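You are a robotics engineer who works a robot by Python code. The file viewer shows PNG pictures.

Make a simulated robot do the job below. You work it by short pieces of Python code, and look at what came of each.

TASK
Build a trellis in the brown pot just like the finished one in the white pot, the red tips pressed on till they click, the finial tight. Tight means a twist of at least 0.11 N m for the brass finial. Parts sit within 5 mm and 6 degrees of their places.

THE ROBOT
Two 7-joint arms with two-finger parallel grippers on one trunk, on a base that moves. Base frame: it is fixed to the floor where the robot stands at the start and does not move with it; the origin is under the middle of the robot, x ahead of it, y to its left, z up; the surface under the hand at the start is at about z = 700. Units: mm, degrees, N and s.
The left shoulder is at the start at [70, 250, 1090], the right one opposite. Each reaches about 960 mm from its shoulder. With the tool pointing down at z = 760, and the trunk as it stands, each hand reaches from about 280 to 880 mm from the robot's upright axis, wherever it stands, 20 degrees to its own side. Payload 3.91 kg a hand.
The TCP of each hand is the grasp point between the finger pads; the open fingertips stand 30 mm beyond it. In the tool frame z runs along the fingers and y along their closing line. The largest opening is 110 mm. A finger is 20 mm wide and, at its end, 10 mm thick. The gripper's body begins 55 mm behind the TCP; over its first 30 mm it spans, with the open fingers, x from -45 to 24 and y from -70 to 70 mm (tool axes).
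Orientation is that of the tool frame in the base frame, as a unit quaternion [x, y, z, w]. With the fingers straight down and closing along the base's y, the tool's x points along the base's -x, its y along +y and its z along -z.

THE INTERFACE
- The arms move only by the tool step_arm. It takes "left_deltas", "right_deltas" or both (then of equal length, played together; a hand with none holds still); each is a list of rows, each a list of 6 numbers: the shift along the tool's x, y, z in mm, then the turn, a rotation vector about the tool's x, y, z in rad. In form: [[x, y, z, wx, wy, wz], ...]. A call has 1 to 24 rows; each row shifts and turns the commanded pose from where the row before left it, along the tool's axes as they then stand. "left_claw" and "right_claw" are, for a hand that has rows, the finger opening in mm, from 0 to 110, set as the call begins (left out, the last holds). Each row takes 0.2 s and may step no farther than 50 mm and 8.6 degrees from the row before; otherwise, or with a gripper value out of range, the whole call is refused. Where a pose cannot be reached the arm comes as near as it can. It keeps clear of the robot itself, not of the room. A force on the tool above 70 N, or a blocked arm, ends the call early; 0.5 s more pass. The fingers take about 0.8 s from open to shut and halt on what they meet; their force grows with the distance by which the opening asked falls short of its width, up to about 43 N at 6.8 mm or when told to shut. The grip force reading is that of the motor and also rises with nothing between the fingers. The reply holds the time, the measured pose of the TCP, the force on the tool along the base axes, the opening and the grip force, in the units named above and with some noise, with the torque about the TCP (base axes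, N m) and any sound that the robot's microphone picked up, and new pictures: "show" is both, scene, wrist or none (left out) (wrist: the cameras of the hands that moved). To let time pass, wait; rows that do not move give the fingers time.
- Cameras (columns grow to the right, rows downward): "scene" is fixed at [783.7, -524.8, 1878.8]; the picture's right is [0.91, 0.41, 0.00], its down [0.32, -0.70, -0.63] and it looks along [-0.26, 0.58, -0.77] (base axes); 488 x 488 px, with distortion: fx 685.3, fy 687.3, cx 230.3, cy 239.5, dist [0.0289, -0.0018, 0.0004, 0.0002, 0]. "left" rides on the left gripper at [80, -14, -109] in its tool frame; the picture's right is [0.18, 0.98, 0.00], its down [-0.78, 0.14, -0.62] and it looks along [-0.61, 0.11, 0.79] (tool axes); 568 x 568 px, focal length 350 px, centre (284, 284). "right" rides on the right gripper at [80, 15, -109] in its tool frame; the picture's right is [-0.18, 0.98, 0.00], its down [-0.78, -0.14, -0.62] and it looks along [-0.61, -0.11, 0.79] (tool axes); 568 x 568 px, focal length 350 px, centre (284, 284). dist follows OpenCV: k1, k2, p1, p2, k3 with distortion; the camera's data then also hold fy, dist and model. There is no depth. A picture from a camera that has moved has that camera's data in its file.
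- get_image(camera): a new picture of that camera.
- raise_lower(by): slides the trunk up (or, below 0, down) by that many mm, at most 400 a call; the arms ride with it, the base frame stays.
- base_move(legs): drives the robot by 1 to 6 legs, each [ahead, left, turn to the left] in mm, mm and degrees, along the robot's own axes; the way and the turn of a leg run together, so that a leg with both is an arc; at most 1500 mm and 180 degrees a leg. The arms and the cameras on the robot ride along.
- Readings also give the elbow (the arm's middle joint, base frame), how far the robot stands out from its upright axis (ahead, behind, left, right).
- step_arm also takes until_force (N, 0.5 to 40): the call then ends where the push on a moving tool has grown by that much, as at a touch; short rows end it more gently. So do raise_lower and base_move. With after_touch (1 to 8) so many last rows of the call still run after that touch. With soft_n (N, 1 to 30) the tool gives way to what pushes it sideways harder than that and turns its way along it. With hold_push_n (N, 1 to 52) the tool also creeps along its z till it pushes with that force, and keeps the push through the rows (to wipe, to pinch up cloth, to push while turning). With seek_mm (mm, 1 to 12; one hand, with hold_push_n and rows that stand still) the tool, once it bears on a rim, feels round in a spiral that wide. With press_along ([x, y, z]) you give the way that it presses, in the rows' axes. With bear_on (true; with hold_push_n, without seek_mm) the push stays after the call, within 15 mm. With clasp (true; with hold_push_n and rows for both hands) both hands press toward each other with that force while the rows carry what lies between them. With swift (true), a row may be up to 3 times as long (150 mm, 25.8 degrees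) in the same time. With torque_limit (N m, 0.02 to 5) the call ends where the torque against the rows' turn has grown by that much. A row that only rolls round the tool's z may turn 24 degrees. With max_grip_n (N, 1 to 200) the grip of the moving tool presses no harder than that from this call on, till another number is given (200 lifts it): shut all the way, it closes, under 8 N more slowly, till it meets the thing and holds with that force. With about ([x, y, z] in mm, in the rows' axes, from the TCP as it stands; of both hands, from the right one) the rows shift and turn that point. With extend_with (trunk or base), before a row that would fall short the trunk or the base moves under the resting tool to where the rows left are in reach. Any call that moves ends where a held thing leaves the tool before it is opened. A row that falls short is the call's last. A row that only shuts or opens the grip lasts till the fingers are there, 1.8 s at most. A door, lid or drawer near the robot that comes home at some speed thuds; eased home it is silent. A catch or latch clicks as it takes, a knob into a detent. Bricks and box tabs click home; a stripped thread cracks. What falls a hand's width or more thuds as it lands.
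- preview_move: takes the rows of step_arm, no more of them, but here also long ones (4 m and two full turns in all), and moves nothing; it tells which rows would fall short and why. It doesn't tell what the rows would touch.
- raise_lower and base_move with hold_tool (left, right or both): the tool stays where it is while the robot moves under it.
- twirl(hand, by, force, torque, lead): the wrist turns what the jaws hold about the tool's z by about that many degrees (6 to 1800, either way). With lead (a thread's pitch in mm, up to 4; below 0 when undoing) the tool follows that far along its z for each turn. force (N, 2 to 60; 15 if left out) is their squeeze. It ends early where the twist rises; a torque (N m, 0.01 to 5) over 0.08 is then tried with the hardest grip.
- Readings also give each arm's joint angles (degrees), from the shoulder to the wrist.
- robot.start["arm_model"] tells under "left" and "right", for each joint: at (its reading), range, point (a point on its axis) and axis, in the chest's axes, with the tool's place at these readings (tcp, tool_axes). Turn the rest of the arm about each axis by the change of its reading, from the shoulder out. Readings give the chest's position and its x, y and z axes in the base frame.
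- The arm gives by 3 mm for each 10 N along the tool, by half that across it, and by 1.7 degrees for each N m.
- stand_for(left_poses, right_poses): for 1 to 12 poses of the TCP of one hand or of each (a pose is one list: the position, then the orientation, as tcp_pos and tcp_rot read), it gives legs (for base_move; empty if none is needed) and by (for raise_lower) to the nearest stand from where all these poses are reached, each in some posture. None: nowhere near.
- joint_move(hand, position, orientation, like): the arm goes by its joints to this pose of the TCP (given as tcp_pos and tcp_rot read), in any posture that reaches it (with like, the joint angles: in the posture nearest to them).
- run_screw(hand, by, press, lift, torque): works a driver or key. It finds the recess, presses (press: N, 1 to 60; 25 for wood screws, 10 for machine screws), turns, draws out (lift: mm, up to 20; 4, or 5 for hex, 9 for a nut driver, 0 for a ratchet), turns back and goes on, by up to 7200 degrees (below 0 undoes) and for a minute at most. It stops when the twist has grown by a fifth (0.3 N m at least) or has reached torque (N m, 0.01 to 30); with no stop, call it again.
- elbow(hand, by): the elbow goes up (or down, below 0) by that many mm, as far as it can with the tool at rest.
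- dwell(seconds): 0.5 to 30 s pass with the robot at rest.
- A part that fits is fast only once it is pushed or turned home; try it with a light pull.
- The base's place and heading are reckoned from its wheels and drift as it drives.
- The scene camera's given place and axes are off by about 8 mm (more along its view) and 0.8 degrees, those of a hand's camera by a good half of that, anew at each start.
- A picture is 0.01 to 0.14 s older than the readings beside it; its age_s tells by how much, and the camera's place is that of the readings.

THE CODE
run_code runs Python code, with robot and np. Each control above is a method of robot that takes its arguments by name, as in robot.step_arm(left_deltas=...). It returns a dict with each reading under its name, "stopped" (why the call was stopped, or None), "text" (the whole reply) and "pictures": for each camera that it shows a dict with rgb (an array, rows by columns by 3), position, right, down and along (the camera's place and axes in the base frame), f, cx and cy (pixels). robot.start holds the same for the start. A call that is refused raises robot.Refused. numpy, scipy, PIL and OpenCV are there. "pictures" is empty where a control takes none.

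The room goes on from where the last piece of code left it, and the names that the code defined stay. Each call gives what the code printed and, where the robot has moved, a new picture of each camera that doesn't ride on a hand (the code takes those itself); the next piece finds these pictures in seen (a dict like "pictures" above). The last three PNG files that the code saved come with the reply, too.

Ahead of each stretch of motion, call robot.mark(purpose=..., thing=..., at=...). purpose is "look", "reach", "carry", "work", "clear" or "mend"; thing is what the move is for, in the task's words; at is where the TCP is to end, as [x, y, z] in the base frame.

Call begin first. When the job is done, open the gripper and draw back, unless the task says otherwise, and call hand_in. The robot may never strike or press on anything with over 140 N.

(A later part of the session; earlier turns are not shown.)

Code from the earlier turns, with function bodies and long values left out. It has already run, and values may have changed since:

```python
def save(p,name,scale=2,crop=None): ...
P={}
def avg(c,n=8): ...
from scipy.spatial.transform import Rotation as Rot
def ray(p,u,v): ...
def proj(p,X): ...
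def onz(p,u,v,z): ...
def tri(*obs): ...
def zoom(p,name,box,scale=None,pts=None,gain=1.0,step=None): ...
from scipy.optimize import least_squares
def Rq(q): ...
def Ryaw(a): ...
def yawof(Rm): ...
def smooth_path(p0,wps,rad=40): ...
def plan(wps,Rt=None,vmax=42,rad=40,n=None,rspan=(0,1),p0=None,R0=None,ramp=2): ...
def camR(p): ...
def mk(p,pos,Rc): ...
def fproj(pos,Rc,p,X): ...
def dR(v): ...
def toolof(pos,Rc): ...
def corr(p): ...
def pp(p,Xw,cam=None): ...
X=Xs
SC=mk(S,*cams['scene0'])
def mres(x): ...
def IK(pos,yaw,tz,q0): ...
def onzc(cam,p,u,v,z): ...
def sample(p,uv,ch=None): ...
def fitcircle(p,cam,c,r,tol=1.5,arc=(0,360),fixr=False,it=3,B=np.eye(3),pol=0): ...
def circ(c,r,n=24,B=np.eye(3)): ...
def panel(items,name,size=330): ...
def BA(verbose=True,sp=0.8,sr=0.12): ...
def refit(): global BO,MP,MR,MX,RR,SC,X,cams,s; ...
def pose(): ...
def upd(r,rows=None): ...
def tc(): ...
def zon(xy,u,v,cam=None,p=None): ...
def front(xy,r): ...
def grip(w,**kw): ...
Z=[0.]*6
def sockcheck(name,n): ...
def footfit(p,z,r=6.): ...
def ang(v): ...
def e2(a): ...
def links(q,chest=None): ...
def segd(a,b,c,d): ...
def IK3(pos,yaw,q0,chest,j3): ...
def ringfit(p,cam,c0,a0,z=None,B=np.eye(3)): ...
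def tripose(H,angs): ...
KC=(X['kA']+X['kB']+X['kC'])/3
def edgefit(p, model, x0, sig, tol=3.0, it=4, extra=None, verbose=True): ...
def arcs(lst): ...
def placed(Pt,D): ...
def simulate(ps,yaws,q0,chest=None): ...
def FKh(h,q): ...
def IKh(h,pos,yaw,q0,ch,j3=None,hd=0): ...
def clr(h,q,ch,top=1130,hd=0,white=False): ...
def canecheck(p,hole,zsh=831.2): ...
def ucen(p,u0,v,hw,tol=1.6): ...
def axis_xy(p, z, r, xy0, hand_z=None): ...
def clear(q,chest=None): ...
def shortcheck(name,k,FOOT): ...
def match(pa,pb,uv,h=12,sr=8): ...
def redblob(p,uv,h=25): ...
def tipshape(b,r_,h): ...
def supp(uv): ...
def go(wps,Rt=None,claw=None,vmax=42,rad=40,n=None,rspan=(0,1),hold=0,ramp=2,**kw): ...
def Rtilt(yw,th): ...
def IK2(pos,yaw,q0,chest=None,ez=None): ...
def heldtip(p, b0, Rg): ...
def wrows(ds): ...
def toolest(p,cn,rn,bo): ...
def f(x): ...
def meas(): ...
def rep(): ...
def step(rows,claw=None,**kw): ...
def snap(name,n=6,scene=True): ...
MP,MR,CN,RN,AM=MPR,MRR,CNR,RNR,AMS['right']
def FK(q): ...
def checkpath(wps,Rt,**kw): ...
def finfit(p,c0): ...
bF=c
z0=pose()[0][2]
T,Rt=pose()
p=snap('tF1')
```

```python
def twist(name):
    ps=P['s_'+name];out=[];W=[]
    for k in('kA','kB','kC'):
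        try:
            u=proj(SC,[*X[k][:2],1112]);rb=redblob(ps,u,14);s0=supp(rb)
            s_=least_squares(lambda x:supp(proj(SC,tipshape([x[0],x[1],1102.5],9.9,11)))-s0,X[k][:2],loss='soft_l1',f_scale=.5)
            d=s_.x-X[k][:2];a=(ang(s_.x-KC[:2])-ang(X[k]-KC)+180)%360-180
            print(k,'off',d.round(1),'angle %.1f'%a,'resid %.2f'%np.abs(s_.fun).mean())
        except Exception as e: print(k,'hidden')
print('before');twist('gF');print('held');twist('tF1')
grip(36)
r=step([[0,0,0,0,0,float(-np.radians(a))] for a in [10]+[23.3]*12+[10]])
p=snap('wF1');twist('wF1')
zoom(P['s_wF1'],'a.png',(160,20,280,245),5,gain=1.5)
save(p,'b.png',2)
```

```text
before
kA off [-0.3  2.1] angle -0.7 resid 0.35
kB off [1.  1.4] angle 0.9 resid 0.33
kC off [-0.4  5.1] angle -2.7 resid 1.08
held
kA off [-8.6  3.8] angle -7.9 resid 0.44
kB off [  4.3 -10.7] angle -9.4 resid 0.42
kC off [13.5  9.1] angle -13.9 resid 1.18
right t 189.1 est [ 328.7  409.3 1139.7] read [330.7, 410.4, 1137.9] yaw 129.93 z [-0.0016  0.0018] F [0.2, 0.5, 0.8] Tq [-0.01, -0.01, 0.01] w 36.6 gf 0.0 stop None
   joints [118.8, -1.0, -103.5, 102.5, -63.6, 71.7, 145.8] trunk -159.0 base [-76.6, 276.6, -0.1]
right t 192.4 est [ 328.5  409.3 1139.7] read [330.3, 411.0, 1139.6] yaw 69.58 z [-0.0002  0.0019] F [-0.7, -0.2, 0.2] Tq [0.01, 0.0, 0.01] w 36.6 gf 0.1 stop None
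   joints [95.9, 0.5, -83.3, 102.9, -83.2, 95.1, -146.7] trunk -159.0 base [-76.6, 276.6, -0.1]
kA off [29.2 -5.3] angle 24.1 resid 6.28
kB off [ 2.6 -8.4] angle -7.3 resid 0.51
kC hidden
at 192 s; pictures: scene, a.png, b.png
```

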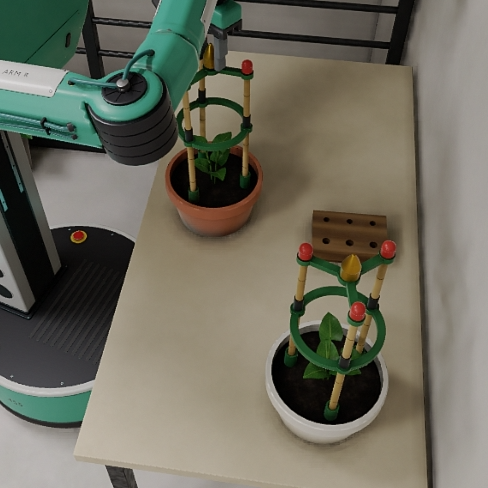

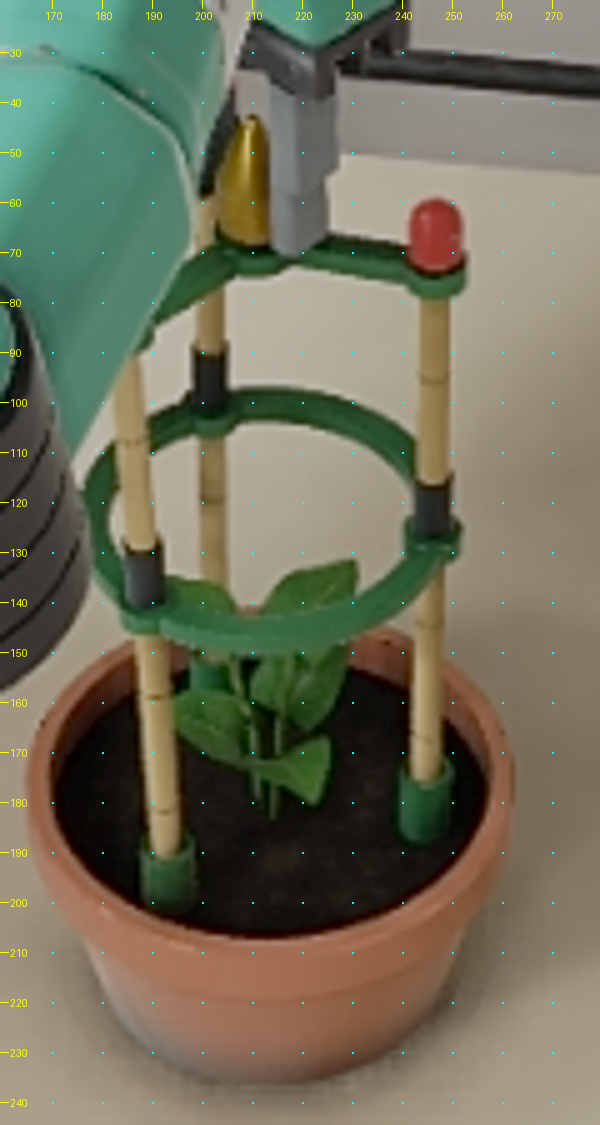

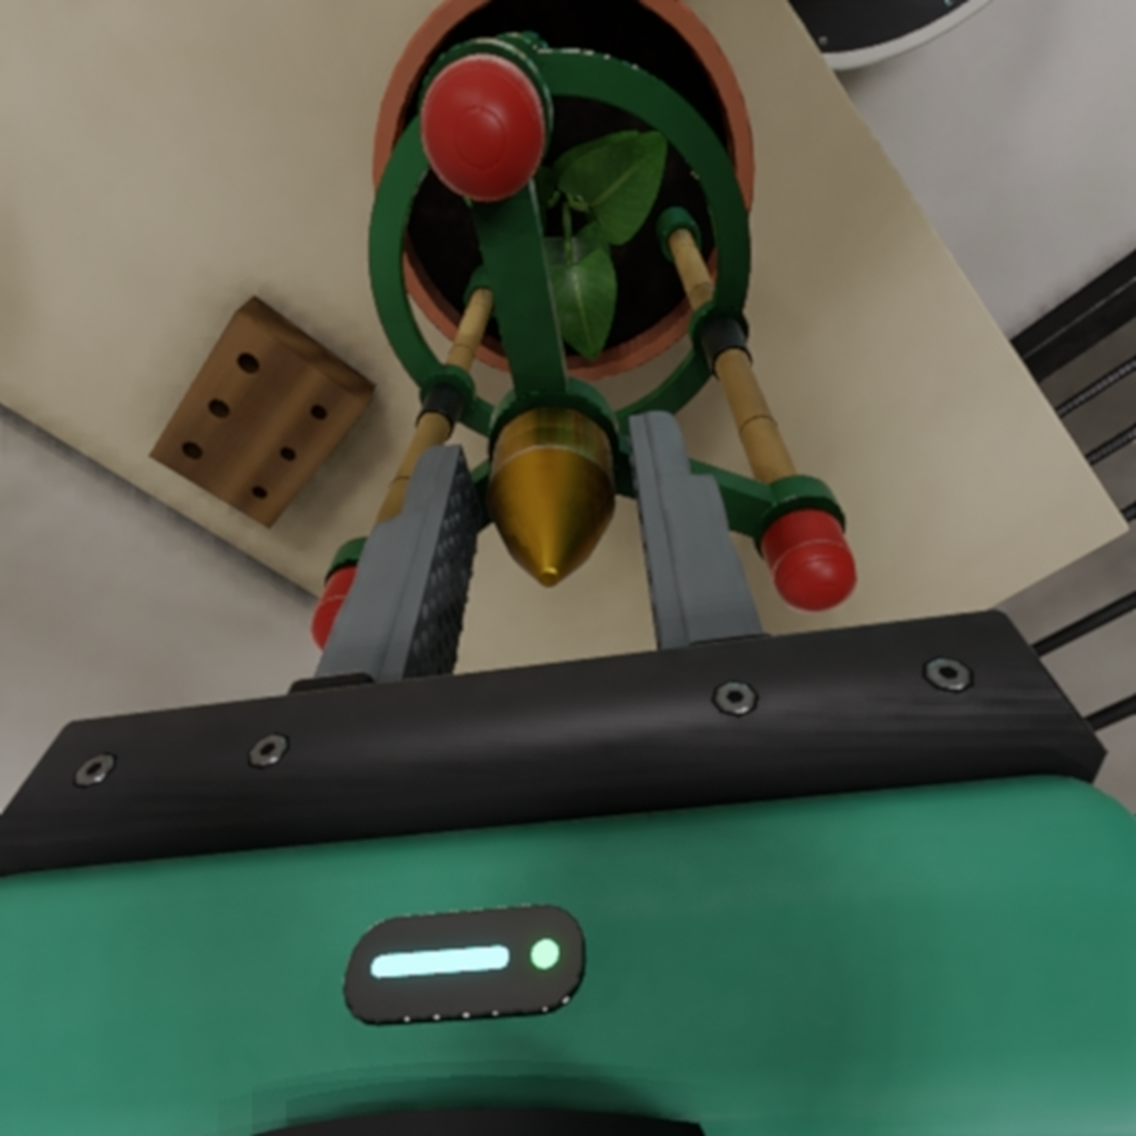

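```python
grip(0,max_grip_n=8)
p=snap('gF2');z0=pose()[0][2]
r=step([[0,0,0,0,0,float(np.radians(a))] for a in [10]+[20]*10+[15]*6],hold_push_n=2.5,torque_limit=0.09)
T,Rt=pose();print('sank',z0-T[2])
p=snap('tF2');twist('tF2')
panel([(P['gF2'],(274,210),36,None),(P['tF1'],(274,210),36,None),(p,(274,210),36,None),(P['s_gF2'],(212,60),24,None),(P['s_tF1'],(212,60),24,None),(P['s_tF2'],(212,60),24,None)],'a.png',440)
```

```text
right t 193.6 est [ 328.5  409.4 1139.7] read [330.6, 411.2, 1139.3] yaw 69.63 z [0.0004 0.0018] F [0.3, 0.3, 0.0] Tq [-0.01, 0.01, 0.0] w 27.2 gf 11.2 stop None
   joints [95.9, 0.4, -83.3, 102.8, -83.1, 95.2, -146.8] trunk -159.0 base [-76.6, 276.6, -0.1]
right t 197.5 est [ 328.6  410.5 1138.3] read [331.0, 412.2, 1137.8] yaw 129.43 z [-0.0002  0.0006] F [-1.1, 0.7, 2.8] Tq [0.01, -0.07, 0.04] w 27.2 gf 11.3 stop None
   joints [113.9, 0.0, -99.7, 102.6, -68.4, 76.1, 148.7] trunk -159.0 base [-76.6, 276.6, -0.1]
sank 1.365260171140335
kA off [-9.5  4. ] angle -8.7 resid 0.43
kB off [  3.6 -11.5] angle -10.0 resid 0.46
kC off [12.5 10.6] angle -13.8 resid 1.17
at 198 s; pictures: scene, t.png, a.png
```

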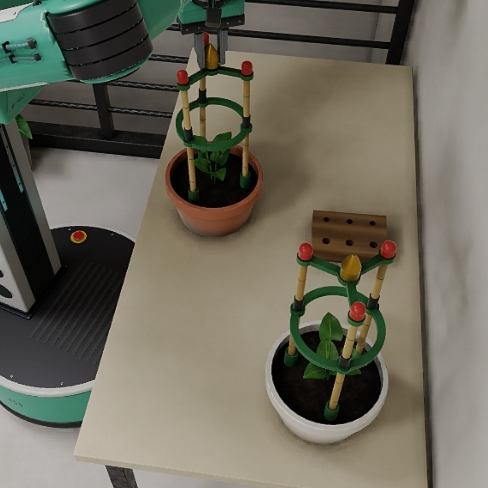

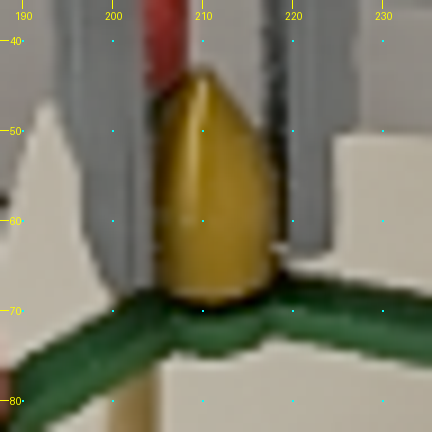

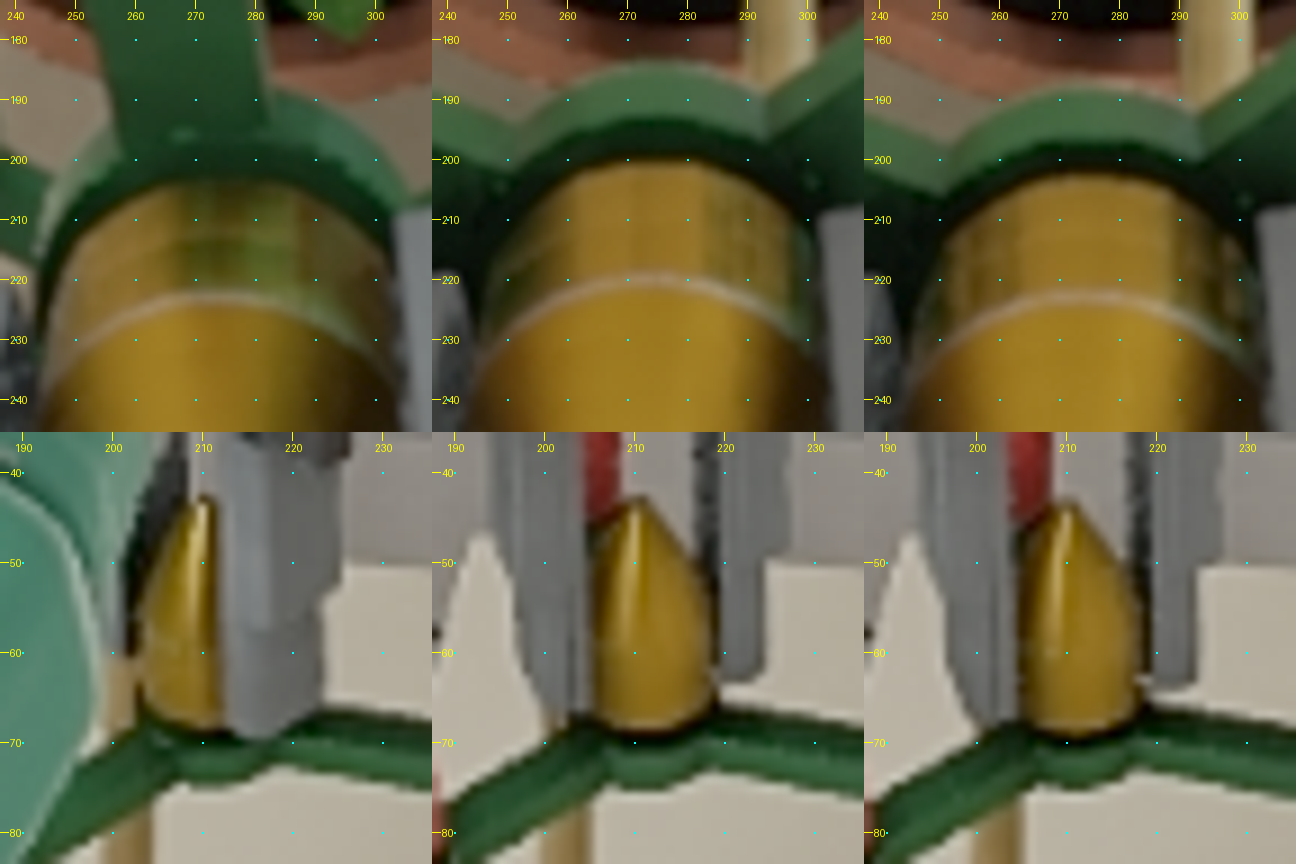

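```python
def regrip(name,back):
    grip(36)
    n=int(np.ceil((back-20)/23.5));r=step([[0,0,0,0,0,float(-np.radians(a))] for a in [10]+[(back-20)/n]*n+[10]])
    p=snap(name,scene=False)
    c,r_,e=fitcircle(p,tc(),[0,0,33.7],14,tol=3,arc=(-60,60),fixr=True,it=6);print('finial in tool',c.round(2),round(e,2))
    d=np.clip(c[:2]-[0.3,0],-2,2);step([[float(d[0]),float(d[1]),0,0,0,0],Z,Z,Z,Z],0,max_grip_n=8)
regrip('wF2',300)
z0=pose()[0][2]
r=step([[0,0,0,0,0,float(np.radians(a))] for a in [10]+[15]*6+[12]*17],hold_push_n=2.5,torque_limit=0.09)
T,Rt=pose();print('sank',z0-T[2])
p=snap('tF3');twist('tF3')
panel([(P['tF1'],(274,210),36,None),(P['tF2'],(274,210),36,None),(p,(274,210),36,None),(P['s_tF1'],(212,60),24,None),(P['s_tF2'],(212,60),24,None),(P['s_tF3'],(212,60),24,None)],'a.png',440)
```

```text
right t 198.1 est [ 328.7  410.2 1138.2] read [330.3, 411.9, 1137.4] yaw 129.52 z [-0.0005 -0.0005] F [-0.4, 0.6, 1.0] Tq [-0.01, 0.05, 0.0] w 36.1 gf 0.0 stop None
   joints [113.8, -0.1, -99.7, 102.7, -68.4, 76.1, 148.3] trunk -159.0 base [-76.6, 276.6, -0.1]
right t 201.5 est [ 328.7  410.  1138. ] read [330.1, 411.4, 1137.6] yaw 69.55 z [-0.      0.0004] F [-0.3, -0.2, -0.3] Tq [0.0, -0.01, -0.04] w 36.1 gf 0.0 stop None
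   joints [94.1, 0.4, -82.1, 102.9, -84.5, 96.6, -146.5] trunk -159.0 base [-76.6, 276.6, -0.1]
finial in tool [ 1.18  2.43 33.7 ] 0.17
right t 202.6 est [ 326.4  409.6 1137.6] read [328.1, 411.3, 1136.3] yaw 69.55 z [-0.0009  0.0005] F [0.1, 0.2, 0.8] Tq [-0.02, -0.03, 0.01] w 26.7 gf 9.6 stop None
   joints [94.1, 0.2, -82.0, 103.0, -84.3, 96.7, -146.2] trunk -159.0 base [-76.6, 276.6, -0.1]
right t 207.9 est [ 326.5  409.2 1136.5] read [328.4, 411.7, 1136.2] yaw 125.33 z [ 0.0002 -0.0021] F [0.2, -0.3, 3.9] Tq [0.02, -0.01, 0.01] w 26.7 gf 9.5 stop None
   joints [110.1, 0.4, -96.4, 103.0, -71.7, 79.8, 154.5] trunk -159.0 base [-76.6, 276.6, -0.1]
sank 1.0840066767832468
kA off [-11.4   3.8] angle -10.1 resid 0.57
kB off [ 0.8 -9.7] angle -8.3 resid 0.58
kC off [ 8.  10.7] angle -10.8 resid 0.85
at 208 s; pictures: scene, t.png, a.png
```

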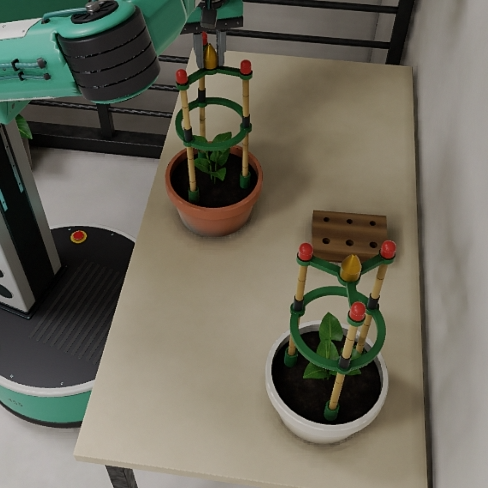

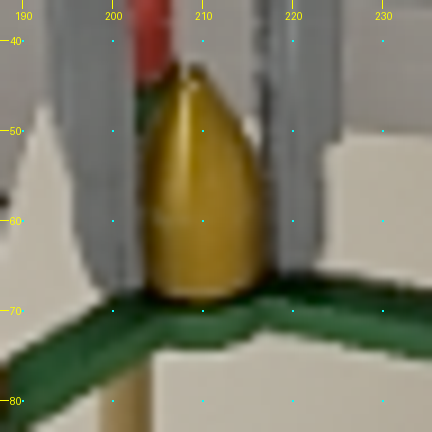

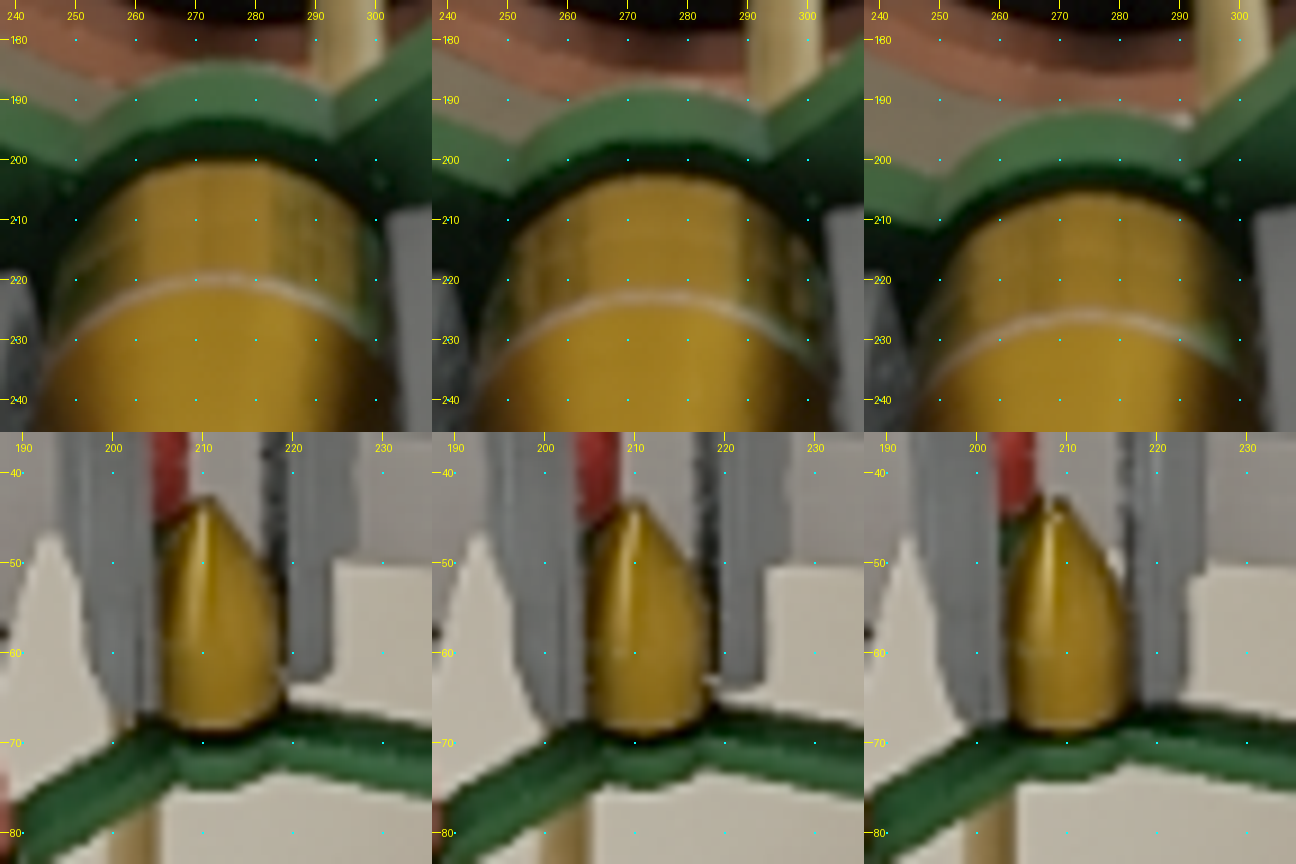

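```python
grip(36)
rows=[[0,0,0,0,0,float(-np.radians(a))] for a in [10]+[23.5]*12+[10]];rows[0][2]=-0.7;rows[1][2]=-0.8
r=step(rows)
p=snap('wF3');T,Rt=pose()
def seamfit(p,z):
    # bright seam ring of the finial, fitted in the tool frame
    a=np.radians(np.linspace(-55,55,23));D=np.c_[np.cos(a),np.sin(a),0*a];best=None
    for x in np.arange(-4,4.01,.2):
        for y in np.arange(-4,4.01,.2):
            v=sample(p,fproj(MP,MR,p,np.array([x,y,z])+14*D));s_=v[:,2].sum()
            if best is None or s_>best[0]: best=(s_,x,y)
    return np.array([best[1],best[2],z])
print('ref',seamfit(P['pF'],15.7),'now',seamfit(p,15.7),'tF3',seamfit(P['tF3'],15.7))
zoom(p,'a.png',(225,160,330,300),7,gain=1.5)
```

```text
right t 208.2 est [ 326.3  409.2 1136.1] read [327.8, 411.7, 1135.3] yaw 125.45 z [ 0.0001 -0.0023] F [0.3, -0.2, -0.5] Tq [0.02, 0.0, -0.03] w 35.7 gf 0.0 stop None
   joints [110.1, 0.3, -96.5, 103.0, -71.7, 79.8, 154.3] trunk -159.0 base [-76.6, 276.6, -0.1]
right t 211.5 est [ 326.1  409.2 1137.5] read [328.2, 411.5, 1137.1] yaw 67.58 z [-0.0003 -0.0008] F [0.4, 0.2, 0.8] Tq [0.01, 0.02, 0.03] w 35.7 gf 0.1 stop None
   joints [93.2, 0.2, -81.2, 103.1, -85.0, 97.6, -144.3] trunk -162.0 base [-76.6, 276.6, -0.1]
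ref [ 0.4  0.2 15.7] now [-1.8 -1.6 15.7] tF3 [-2.40000000e+00  3.55271368e-15  1.57000000e+01]
at 212 s; pictures: scene, a.png
```

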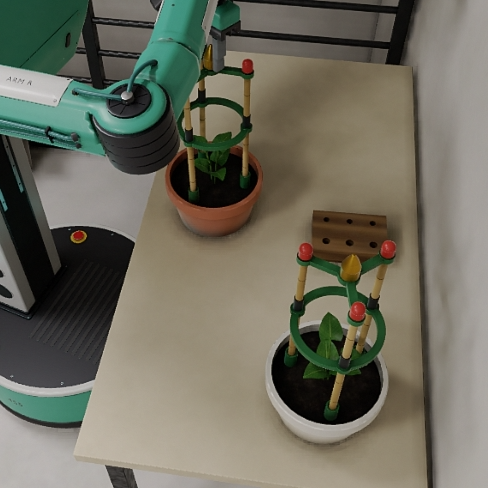

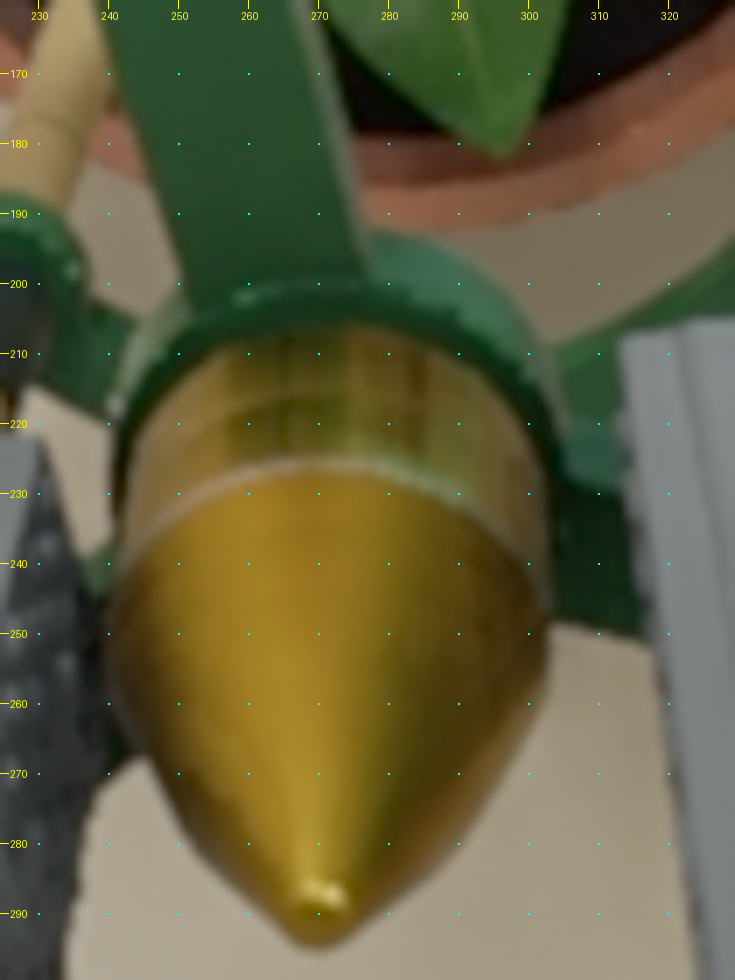

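```python
step([[-1.9,-1.7,0,0,0,0],Z,Z,Z,Z],0,max_grip_n=8)
z0=pose()[0][2]
r=step([[0,0,0,0,0,float(np.radians(a))] for a in [10]+[13]*22],hold_push_n=2,torque_limit=0.09)
T,Rt=pose();print('sank',z0-T[2])
p=snap('tF4');twist('tF4');print(seamfit(p,15.7))
panel([(P['tF2'],(274,210),36,None),(P['tF3'],(274,210),36,None),(p,(274,210),36,None),(P['s_tF2'],(212,60),24,None),(P['s_tF3'],(212,60),24,None),(P['s_tF4'],(212,60),24,None)],'a.png',440)
```

```text
right t 213.0 est [ 328.5  410.1 1137.5] read [331.2, 412.1, 1137.8] yaw 67.58 z [-0.0003 -0.0002] F [1.4, -0.2, -0.1] Tq [0.01, 0.01, -0.03] w 27.2 gf 8.6 stop None
   joints [93.3, 0.0, -81.3, 102.6, -85.2, 97.6, -144.4] trunk -162.0 base [-76.6, 276.6, -0.1]
right t 218.1 est [ 329.3  411.4 1135.4] read [331.1, 413.2, 1134.6] yaw 131.56 z [ 0.0006 -0.0033] F [-0.4, 0.2, 2.7] Tq [0.02, 0.0, 0.02] w 27.2 gf 9.2 stop None
   joints [107.0, 0.5, -93.7, 102.4, -74.2, 83.1, 148.9] trunk -162.0 base [-76.6, 276.6, -0.1]
sank 2.1382850835279896
kA off [-8.4  3.9] angle -7.8 resid 0.43
kB off [  4.8 -11.2] angle -9.8 resid 0.46
kC off [13.6 11.7] angle -15.1 resid 0.98
[ 0.8  0.2 15.7]
at 218 s; pictures: scene, t.png, a.png
```

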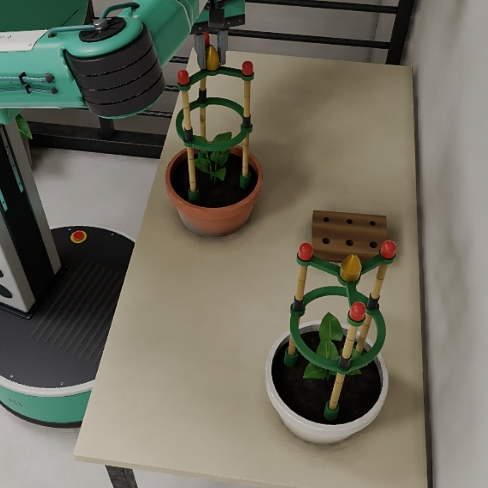

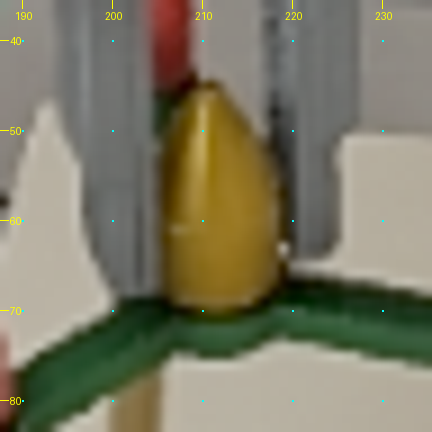

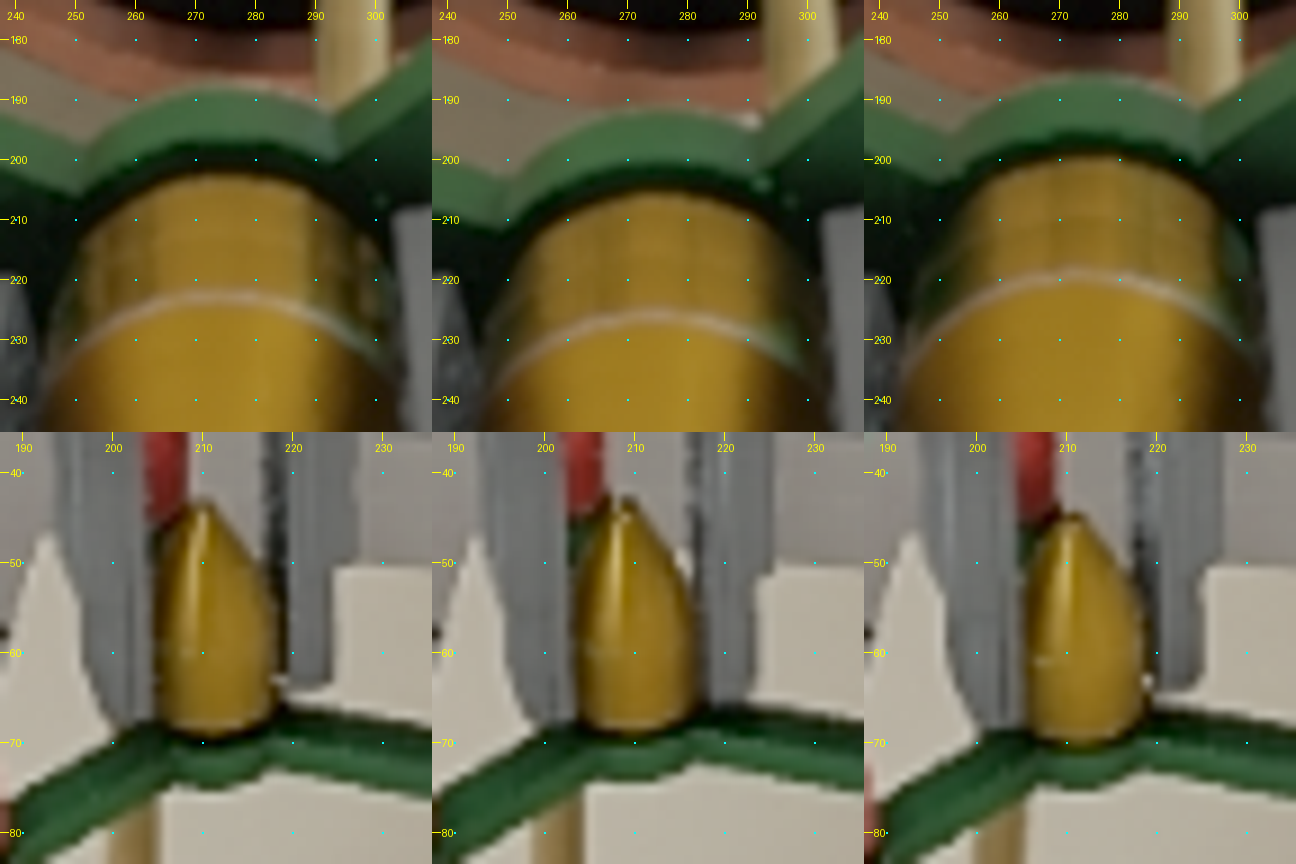

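```python
grip(36)
rows=[[0,0,0,0,0,float(-np.radians(a))] for a in [10]+[23]*10+[10]];rows[0][2]=-0.7
r=step(rows)
p=snap('wF4',scene=False);c=seamfit(p,15.7);print(c);d=np.clip(c[:2]-[0.4,0.2],-1.5,1.5)
step([[float(d[0]),float(d[1]),0,0,0,0],Z,Z,Z,Z],0,max_grip_n=8)
z0=pose()[0][2]
r=step([[0,0,0,0,0,float(np.radians(a))] for a in [8]+[10]*23],hold_push_n=2,torque_limit=0.08)
T,Rt=pose();print('sank',z0-T[2])
p=snap('tF5');twist('tF5');print(seamfit(p,15.7))
panel([(p,(274,210),36,None),(P['s_tF5'],(212,60),24,None),(P['s_tF5'],(212,130),110,None)],'a.png',440)
```

```text
right t 218.7 est [ 328.9  411.4 1135.4] read [329.3, 413.0, 1134.4] yaw 131.53 z [-0.0001 -0.0036] F [-0.2, 0.3, -0.4] Tq [-0.03, 0.02, -0.03] w 36.4 gf 0.1 stop None
   joints [106.9, 0.4, -93.8, 102.4, -74.3, 83.1, 149.0] trunk -162.0 base [-76.6, 276.6, -0.1]
right t 221.5 est [ 328.8  411.2 1136.4] read [330.6, 412.7, 1136.8] yaw 21.52 z [-0.0012 -0.0026] F [0.5, -0.4, -0.5] Tq [-0.01, -0.04, -0.04] w 36.4 gf 0.1 stop None
   joints [93.9, 0.0, -82.0, 102.4, -84.5, 96.9, -98.5] trunk -162.0 base [-76.6, 276.6, -0.1]
[ 2.  -0.4 15.7]
right t 222.6 est [ 327.5  409.9 1136.5] read [329.5, 410.6, 1136.1] yaw 21.55 z [-0.0001 -0.0024] F [0.2, -0.4, -0.2] Tq [-0.03, -0.03, 0.01] w 26.6 gf 10.9 stop None
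   joints [94.0, 0.2, -82.0, 102.9, -84.6, 96.9, -98.3] trunk -162.0 base [-76.6, 276.6, -0.1]
right t 228.3 est [ 327.1  408.8 1136.6] read [328.6, 410.4, 1135.5] yaw 143.57 z [-0.003   0.0008] F [0.3, 0.4, -0.8] Tq [0.02, -0.04, 0.03] w 26.5 gf 10.7 stop stopped in row 24 (right hand): the torque grew by the amount asked; the commanded pose is now the measured one
   joints [104.8, 0.9, -91.8, 102.9, -75.9, 85.2, 137.7] trunk -162.0 base [-76.6, 276.6, -0.1]
   | stopped in row 24 (right hand): the torque grew by the amount asked; the commanded pose is now the measured one
sank -0.13470342397681634
kA off [-11.8   3.5] angle -10.3 resid 0.52
kB off [  3.4 -14.5] angle -12.5 resid 0.49
kC off [15.2  9.8] angle -15.4 resid 1.36
[4.00000000e-01 3.55271368e-15 1.57000000e+01]
at 228 s; pictures: scene, t.png, a.png
```

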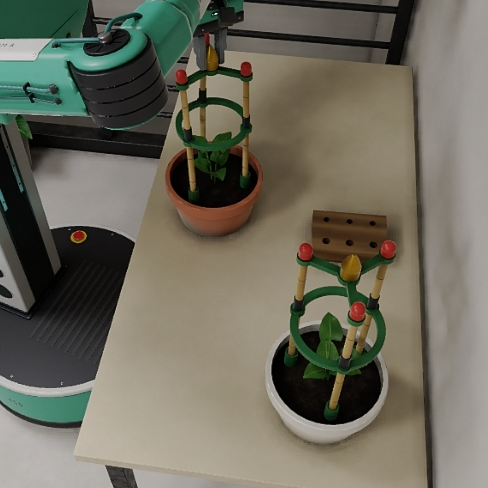

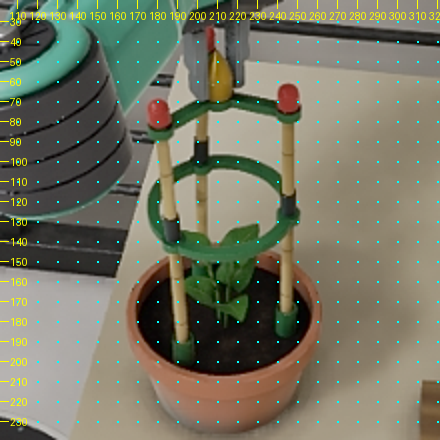

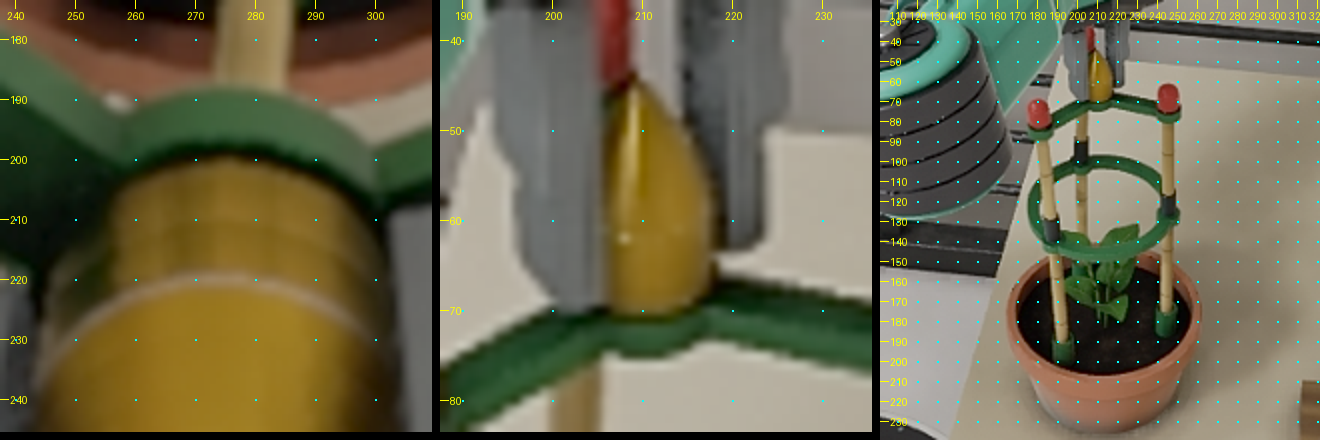

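```python
robot.mark(purpose='work',thing='brass finial tightened',at=list(pose()[0]))
grip(0,max_grip_n=35)
r=step([[0,0,0,0,0,float(np.radians(2))]]*13+[Z,Z],torque_limit=0.14)
p=snap('tF6');twist('tF6')
panel([(p,(274,210),36,None),(P['s_tF6'],(212,60),24,None),(P['s_tF6'],(212,130),110,None)],'a.png',440)
```

```text
right t 228.8 est [ 327.4  408.9 1136.4] read [329.4, 411.1, 1135.7] yaw 143.60 z [-0.0032  0.0002] F [0.6, -0.3, 0.0] Tq [0.0, -0.03, 0.05] w 26.1 gf 31.7 stop None
   joints [104.8, 0.7, -91.8, 102.7, -75.9, 85.3, 137.5] trunk -162.0 base [-76.6, 276.6, -0.1]
right t 233.5 est [ 327.8  409.2 1136.8] read [329.6, 411.7, 1136.6] yaw 125.84 z [-0.0012 -0.0007] F [-0.4, 0.4, 0.3] Tq [0.02, -0.01, 0.16] w 25.9 gf 31.6 stop stopped in row 10 (right hand): the torque grew by the amount asked; the commanded pose is now the measured one
   joints [106.3, 0.7, -93.0, 102.8, -74.8, 83.9, 155.1] trunk -162.0 base [-76.6, 276.6, -0.1]
   | stopped in row 10 (right hand): the torque grew by the amount asked; the commanded pose is now the measured one
kA off [-15.9   5.6] angle -14.2 resid 0.49
kB off [  3.3 -17.8] angle -15.2 resid 0.37
kC off [13.4 13.3] angle -15.6 resid 0.95
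at 234 s; pictures: scene, t.png, a.png
```

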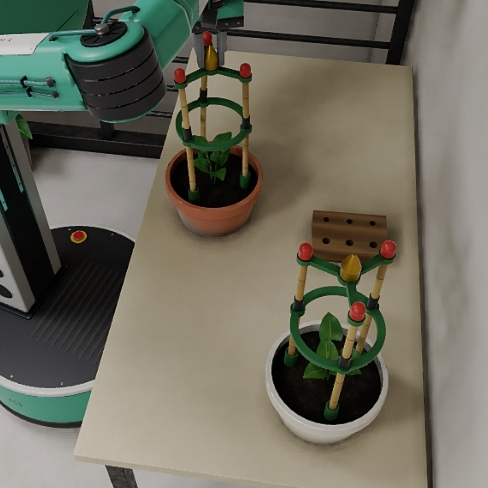

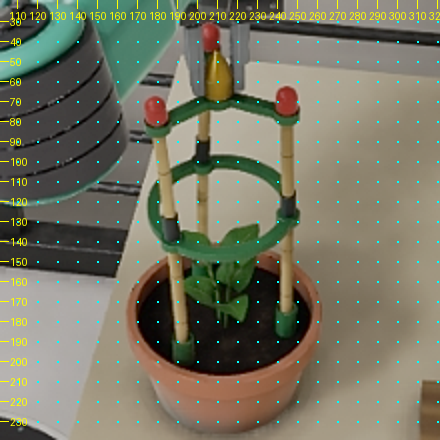

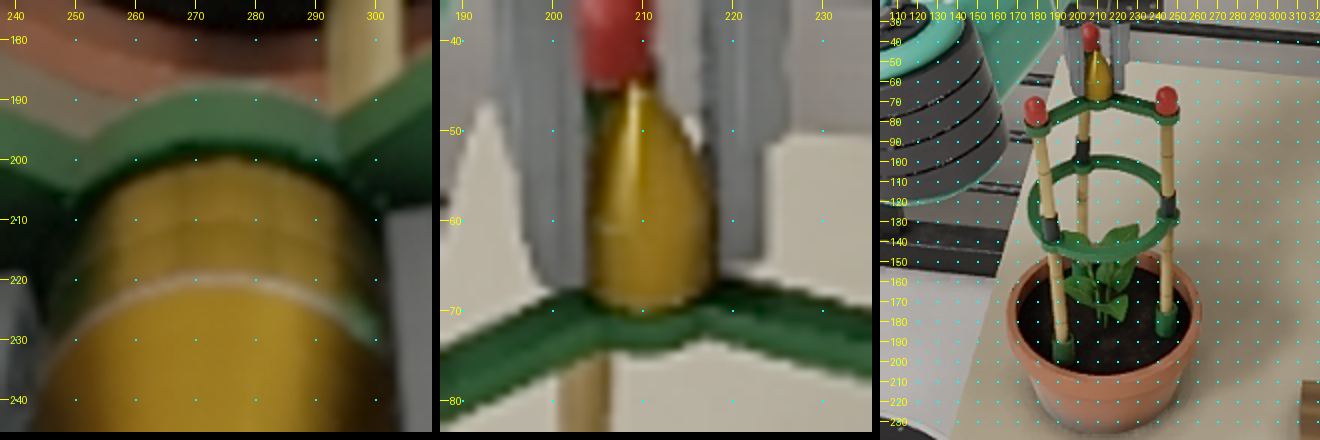

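```python
tq=[]
for i in range(4):
    r=robot.dwell(seconds=0.5);tq.append(r['right_wrist_torque'][2])
upd(r,[Z]);rep();print(tq,np.mean(tq))
p=snap('tF7');twist('tF7');save(p,'a.png',2)
```

```text
right t 235.6 est [ 327.8  409.2 1136.9] read [329.5, 411.8, 1136.8] yaw 125.84 z [-0.0012 -0.0008] F [-0.1, 0.0, 1.2] Tq [0.02, 0.0, 0.18] w 25.9 gf 32.0 stop None
   joints [106.3, 0.7, -93.0, 102.8, -74.8, 83.9, 155.1] trunk -162.0 base [-76.6, 276.6, -0.1]
[0.13, 0.15, 0.17, 0.18] 0.15750000000000003
kA off [-15.8   5.5] angle -14.1 resid 0.49
kB off [  3.1 -17.5] angle -15.0 resid 0.40
kC off [13.1 13.3] angle -15.4 resid 0.97
at 236 s; pictures: scene, a.png
```

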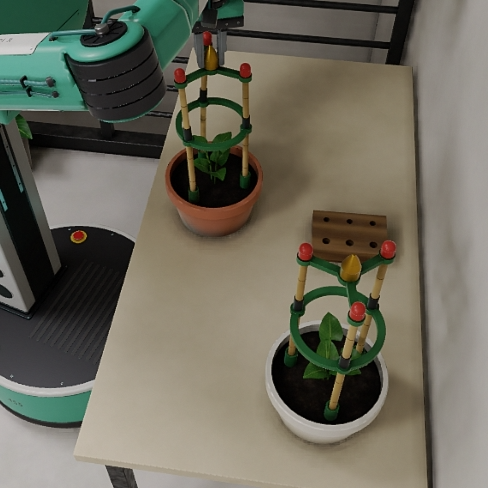

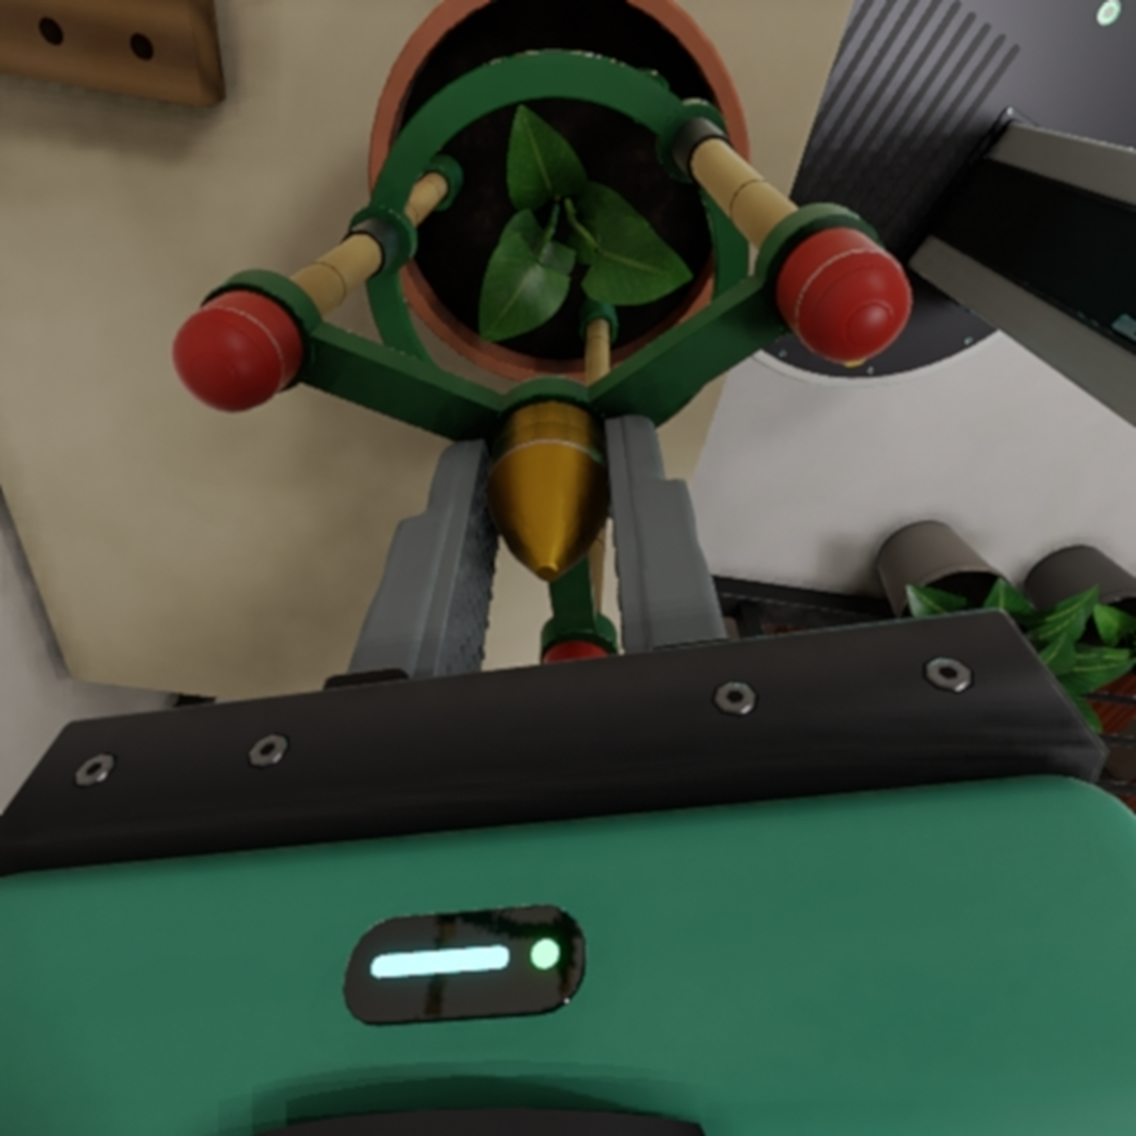

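```python
robot.mark(purpose='work',thing='trellis set straight',at=[*KC[:2],1136])
T,Rt=pose();rows,ps=plan([T+[0.7,0.9,0]],Rot.from_euler('z',15.2,degrees=True).as_matrix()@Rt,n=7,ramp=1)
r=step(rows+[Z,Z],torque_limit=0.26)
p=snap('tF8');twist('tF8')
def guides():
    pts=[]
    for k in('kA','kB','kC'): pts+=[[*X[k][:2],z] for z in(828,862,896,930,966,1000,1030,1060,1100,1122)]
    return np.array(pts)
zoom(P['s_tF8'],'a.png',(165,20,270,205),7,pts=proj(SC,guides()),gain=1.5)
zoom(p,'b.png',(60,20,500,340),3,pts=pp(p,guides(),p['cam']),gain=1.5)
```

```text
right t 237.4 est [ 328.8  410.1 1136.7] read [330.7, 411.8, 1135.9] yaw 140.97 z [-0.0011 -0.0019] F [-0.1, -1.2, 1.2] Tq [-0.01, 0.0, 0.01] w 25.9 gf 31.6 stop None
   joints [105.1, 0.6, -92.0, 102.6, -75.7, 85.1, 140.2] trunk -162.0 base [-76.6, 276.6, -0.1]
kA off [ 3.3 -0.7] angle 2.9 resid 0.45
kB off [1.6 0.8] angle 0.2 resid 0.47
kC off [-6.  -6.4] angle 7.4 resid 3.44
at 237 s; pictures: scene, a.png, b.png
```

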